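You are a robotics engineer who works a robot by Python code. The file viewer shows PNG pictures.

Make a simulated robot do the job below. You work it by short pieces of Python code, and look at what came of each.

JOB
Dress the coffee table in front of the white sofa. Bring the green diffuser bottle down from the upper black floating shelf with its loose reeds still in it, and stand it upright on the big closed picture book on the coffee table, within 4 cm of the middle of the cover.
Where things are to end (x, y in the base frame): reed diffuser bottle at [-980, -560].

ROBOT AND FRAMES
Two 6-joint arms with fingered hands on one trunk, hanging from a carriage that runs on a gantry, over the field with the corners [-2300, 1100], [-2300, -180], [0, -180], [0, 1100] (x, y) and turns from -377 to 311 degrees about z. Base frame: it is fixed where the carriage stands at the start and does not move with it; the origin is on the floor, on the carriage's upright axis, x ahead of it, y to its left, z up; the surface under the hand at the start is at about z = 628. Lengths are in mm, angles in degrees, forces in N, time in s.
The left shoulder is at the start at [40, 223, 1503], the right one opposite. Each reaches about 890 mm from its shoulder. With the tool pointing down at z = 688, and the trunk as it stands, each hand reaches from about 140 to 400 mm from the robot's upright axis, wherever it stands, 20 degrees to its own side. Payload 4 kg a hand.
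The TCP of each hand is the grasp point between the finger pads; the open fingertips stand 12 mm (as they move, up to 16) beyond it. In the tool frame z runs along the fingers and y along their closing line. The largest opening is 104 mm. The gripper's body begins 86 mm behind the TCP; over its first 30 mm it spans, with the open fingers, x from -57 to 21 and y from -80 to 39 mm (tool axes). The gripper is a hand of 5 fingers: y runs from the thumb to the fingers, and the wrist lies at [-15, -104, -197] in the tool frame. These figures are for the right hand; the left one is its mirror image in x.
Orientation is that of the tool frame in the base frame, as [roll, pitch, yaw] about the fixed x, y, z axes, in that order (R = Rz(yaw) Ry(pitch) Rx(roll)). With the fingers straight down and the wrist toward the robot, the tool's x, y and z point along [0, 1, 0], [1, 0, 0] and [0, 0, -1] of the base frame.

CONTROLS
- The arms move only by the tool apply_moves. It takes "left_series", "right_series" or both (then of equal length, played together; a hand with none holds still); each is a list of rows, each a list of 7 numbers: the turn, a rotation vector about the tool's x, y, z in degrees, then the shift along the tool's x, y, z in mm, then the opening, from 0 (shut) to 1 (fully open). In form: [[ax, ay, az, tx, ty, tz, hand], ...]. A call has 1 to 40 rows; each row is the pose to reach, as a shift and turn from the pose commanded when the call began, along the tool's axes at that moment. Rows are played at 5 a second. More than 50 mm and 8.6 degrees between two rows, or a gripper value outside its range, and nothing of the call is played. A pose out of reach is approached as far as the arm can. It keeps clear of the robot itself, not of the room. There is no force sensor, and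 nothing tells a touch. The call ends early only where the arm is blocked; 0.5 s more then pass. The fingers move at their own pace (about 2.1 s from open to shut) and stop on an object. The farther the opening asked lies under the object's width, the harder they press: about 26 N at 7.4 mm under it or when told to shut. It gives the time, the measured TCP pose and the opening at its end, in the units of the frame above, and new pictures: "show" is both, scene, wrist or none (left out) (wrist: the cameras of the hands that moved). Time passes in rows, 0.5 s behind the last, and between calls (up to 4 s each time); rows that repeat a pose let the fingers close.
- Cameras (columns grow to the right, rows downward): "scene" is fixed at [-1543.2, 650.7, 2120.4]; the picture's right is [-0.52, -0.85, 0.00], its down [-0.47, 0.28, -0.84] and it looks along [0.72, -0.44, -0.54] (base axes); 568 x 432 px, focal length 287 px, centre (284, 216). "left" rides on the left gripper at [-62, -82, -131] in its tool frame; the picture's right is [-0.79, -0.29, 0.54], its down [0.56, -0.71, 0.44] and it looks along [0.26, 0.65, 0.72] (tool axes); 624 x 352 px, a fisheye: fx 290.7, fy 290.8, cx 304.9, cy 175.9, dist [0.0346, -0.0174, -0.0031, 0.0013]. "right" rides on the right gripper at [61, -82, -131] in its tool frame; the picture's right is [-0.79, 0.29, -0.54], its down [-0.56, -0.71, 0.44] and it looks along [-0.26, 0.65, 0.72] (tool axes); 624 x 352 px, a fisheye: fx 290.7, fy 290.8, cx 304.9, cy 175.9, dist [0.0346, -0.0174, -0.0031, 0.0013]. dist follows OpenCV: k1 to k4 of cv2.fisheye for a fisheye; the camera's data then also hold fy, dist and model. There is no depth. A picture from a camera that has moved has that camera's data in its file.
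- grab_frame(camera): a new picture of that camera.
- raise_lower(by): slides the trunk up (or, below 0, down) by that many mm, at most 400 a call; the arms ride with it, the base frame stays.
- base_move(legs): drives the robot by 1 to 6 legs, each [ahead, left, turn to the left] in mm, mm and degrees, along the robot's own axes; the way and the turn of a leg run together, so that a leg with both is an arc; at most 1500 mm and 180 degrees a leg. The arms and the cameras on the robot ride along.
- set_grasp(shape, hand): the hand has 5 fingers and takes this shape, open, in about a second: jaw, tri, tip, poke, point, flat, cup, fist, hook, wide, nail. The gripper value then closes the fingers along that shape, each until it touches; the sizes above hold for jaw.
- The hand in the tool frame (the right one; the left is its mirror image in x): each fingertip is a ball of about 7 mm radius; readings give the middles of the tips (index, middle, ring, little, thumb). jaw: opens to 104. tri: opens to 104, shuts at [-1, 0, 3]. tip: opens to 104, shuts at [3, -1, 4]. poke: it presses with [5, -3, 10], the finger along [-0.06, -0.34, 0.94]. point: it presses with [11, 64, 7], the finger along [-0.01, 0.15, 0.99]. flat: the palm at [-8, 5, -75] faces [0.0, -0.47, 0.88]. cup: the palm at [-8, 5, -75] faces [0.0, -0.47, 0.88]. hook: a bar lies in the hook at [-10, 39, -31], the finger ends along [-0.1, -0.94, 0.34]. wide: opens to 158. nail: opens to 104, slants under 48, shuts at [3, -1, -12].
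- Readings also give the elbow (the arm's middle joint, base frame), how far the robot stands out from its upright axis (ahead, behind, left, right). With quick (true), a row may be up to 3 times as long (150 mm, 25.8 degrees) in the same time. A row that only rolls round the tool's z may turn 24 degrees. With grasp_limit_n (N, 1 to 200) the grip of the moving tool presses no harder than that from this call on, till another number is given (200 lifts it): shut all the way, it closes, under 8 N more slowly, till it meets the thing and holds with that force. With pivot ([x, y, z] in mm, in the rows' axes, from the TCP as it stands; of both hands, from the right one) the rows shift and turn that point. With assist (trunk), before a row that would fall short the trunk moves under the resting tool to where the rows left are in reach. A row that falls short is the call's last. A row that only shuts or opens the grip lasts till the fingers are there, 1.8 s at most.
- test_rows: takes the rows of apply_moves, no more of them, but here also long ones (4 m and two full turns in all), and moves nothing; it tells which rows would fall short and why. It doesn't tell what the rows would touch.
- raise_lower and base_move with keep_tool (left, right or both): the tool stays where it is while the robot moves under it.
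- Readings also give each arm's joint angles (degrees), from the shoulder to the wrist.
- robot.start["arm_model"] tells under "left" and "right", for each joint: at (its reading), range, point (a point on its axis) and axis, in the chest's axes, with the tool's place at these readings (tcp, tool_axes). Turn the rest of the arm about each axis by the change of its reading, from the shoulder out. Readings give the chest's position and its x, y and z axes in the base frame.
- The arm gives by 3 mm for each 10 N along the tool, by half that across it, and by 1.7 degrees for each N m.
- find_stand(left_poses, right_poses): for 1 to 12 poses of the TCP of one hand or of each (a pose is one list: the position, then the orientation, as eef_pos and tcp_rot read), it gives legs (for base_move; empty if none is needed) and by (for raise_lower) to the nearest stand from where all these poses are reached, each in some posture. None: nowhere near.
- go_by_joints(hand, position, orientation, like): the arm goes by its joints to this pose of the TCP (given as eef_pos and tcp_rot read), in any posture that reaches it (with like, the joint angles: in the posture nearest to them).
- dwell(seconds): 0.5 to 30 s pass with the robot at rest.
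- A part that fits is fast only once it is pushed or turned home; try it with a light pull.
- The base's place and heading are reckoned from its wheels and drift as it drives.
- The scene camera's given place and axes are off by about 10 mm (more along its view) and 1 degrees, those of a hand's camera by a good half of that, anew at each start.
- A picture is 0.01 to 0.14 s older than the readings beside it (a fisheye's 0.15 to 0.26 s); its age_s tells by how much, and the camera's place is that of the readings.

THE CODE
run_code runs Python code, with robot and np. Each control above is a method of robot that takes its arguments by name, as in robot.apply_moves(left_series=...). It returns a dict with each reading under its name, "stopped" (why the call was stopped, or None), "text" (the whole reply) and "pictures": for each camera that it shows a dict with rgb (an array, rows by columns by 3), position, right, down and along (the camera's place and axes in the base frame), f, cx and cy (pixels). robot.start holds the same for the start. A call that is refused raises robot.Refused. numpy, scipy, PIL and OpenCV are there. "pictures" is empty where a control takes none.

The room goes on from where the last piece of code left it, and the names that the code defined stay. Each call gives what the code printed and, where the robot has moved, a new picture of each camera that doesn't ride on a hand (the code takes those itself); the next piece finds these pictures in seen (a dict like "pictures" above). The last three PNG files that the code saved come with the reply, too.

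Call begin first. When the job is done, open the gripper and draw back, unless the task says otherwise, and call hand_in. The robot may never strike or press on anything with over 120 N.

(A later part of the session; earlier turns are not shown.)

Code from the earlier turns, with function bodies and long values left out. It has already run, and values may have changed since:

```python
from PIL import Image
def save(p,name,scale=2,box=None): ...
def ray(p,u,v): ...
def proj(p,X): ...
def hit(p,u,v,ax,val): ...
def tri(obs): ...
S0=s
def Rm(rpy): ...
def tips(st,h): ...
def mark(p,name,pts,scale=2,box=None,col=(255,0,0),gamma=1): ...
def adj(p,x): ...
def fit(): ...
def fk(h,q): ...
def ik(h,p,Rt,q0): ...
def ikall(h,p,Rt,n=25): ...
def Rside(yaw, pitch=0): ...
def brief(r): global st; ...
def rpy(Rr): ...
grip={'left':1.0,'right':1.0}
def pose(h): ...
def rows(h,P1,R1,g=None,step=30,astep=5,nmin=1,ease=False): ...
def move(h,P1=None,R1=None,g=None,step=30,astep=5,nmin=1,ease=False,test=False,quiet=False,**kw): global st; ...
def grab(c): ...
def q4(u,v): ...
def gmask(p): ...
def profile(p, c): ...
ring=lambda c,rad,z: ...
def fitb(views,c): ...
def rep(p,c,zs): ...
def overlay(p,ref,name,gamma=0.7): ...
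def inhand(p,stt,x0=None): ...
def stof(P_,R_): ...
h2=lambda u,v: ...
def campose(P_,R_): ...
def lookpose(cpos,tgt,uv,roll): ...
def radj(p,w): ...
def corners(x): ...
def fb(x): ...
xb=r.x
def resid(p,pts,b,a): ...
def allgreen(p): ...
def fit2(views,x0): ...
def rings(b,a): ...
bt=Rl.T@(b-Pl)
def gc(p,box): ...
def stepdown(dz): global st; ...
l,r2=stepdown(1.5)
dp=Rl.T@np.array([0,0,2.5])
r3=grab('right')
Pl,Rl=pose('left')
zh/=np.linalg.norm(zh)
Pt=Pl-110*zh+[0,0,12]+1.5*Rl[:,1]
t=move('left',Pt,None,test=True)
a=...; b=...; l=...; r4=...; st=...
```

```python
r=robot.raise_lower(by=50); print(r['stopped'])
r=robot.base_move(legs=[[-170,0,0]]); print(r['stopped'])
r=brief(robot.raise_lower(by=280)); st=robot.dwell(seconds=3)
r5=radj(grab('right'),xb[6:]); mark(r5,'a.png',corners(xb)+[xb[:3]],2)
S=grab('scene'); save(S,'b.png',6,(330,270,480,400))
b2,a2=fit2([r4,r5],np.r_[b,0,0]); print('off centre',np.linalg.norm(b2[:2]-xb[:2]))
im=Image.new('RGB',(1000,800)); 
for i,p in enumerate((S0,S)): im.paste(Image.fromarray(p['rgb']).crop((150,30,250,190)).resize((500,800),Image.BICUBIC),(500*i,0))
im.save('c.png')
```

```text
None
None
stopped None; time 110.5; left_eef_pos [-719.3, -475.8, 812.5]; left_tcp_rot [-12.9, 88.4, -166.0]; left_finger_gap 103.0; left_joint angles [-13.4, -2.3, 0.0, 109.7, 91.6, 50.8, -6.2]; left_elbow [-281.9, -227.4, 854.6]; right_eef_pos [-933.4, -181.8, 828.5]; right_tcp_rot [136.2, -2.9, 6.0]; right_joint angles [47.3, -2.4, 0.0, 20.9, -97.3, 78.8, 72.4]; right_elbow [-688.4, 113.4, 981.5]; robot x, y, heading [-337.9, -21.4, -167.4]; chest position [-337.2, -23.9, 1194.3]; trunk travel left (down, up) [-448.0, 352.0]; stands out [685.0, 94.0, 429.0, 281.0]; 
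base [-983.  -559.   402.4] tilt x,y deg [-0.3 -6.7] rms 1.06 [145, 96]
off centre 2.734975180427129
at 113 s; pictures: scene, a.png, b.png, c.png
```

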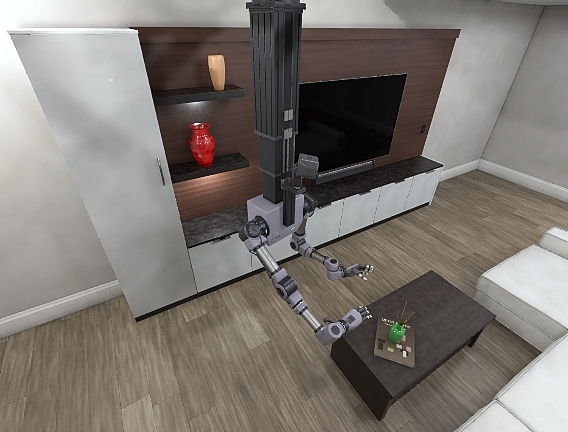

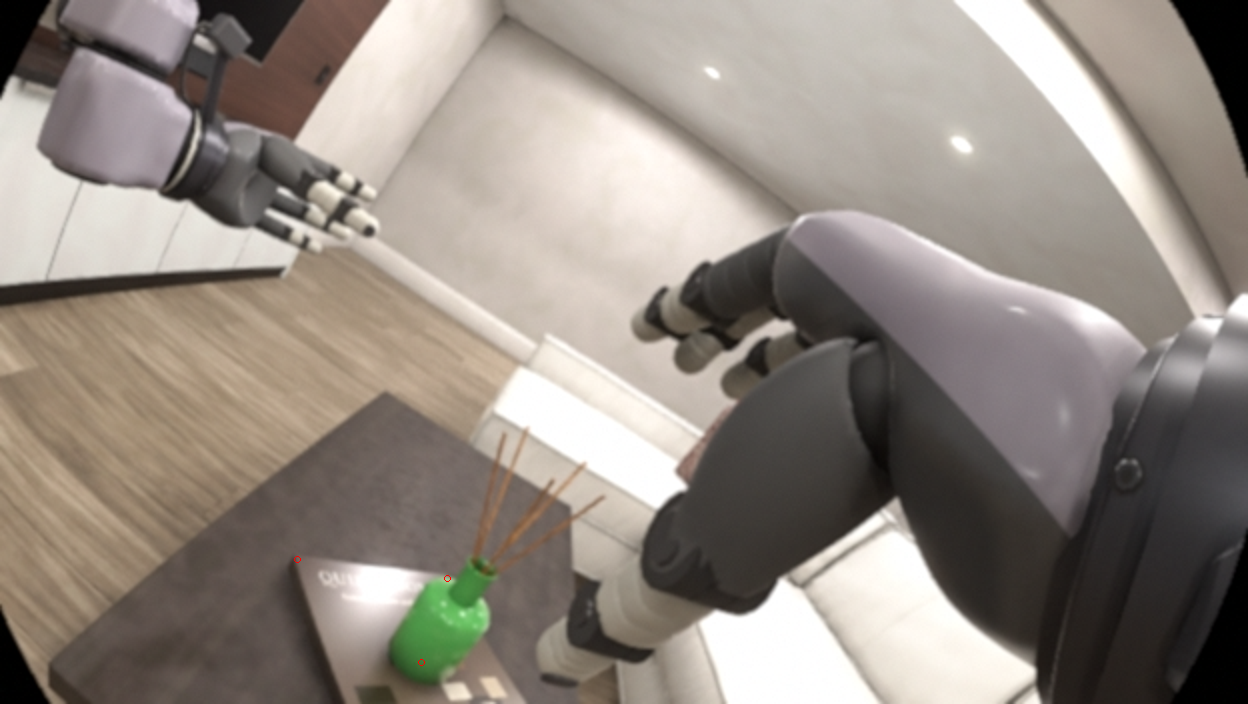

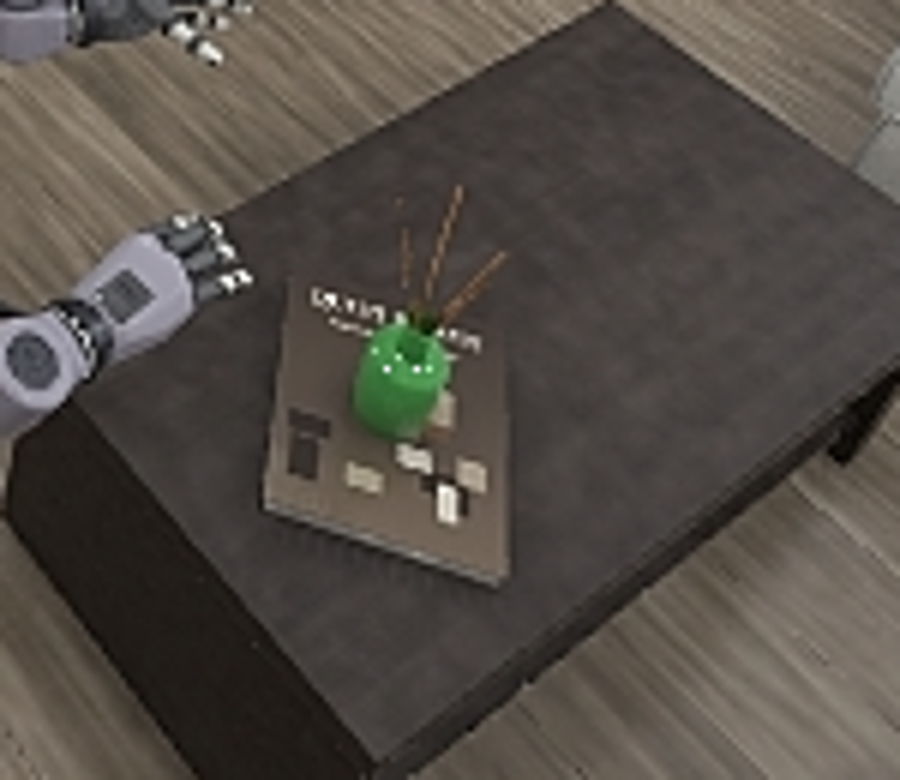

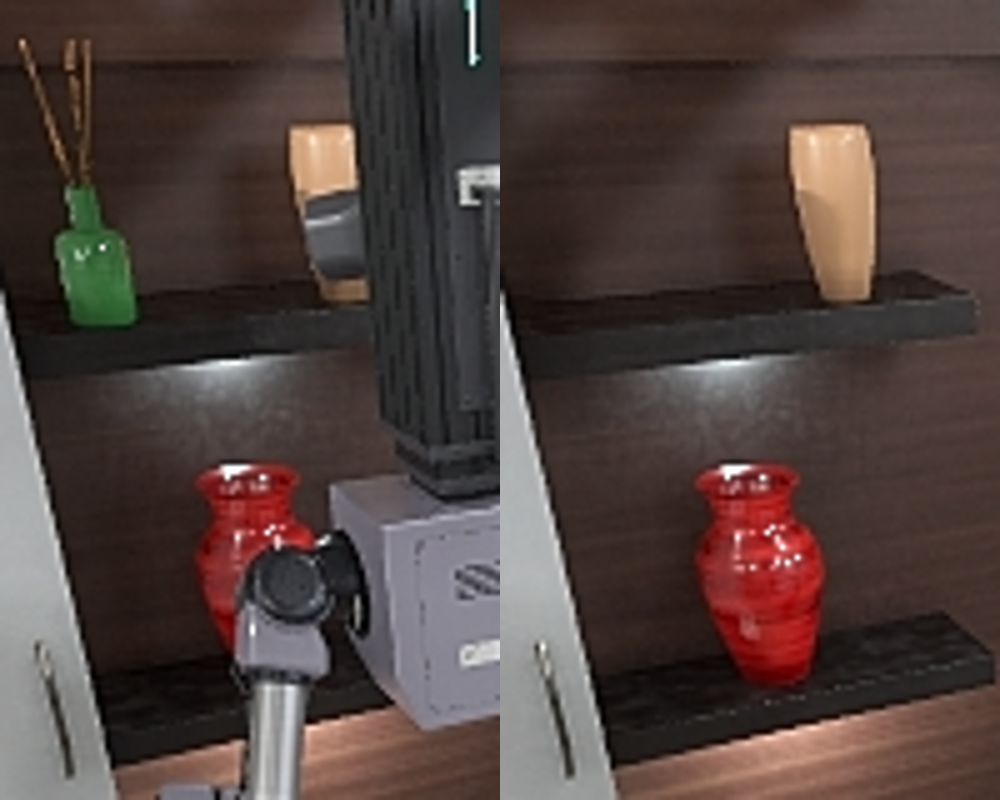

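Request:
hand_in()

```text
Handed in.
```

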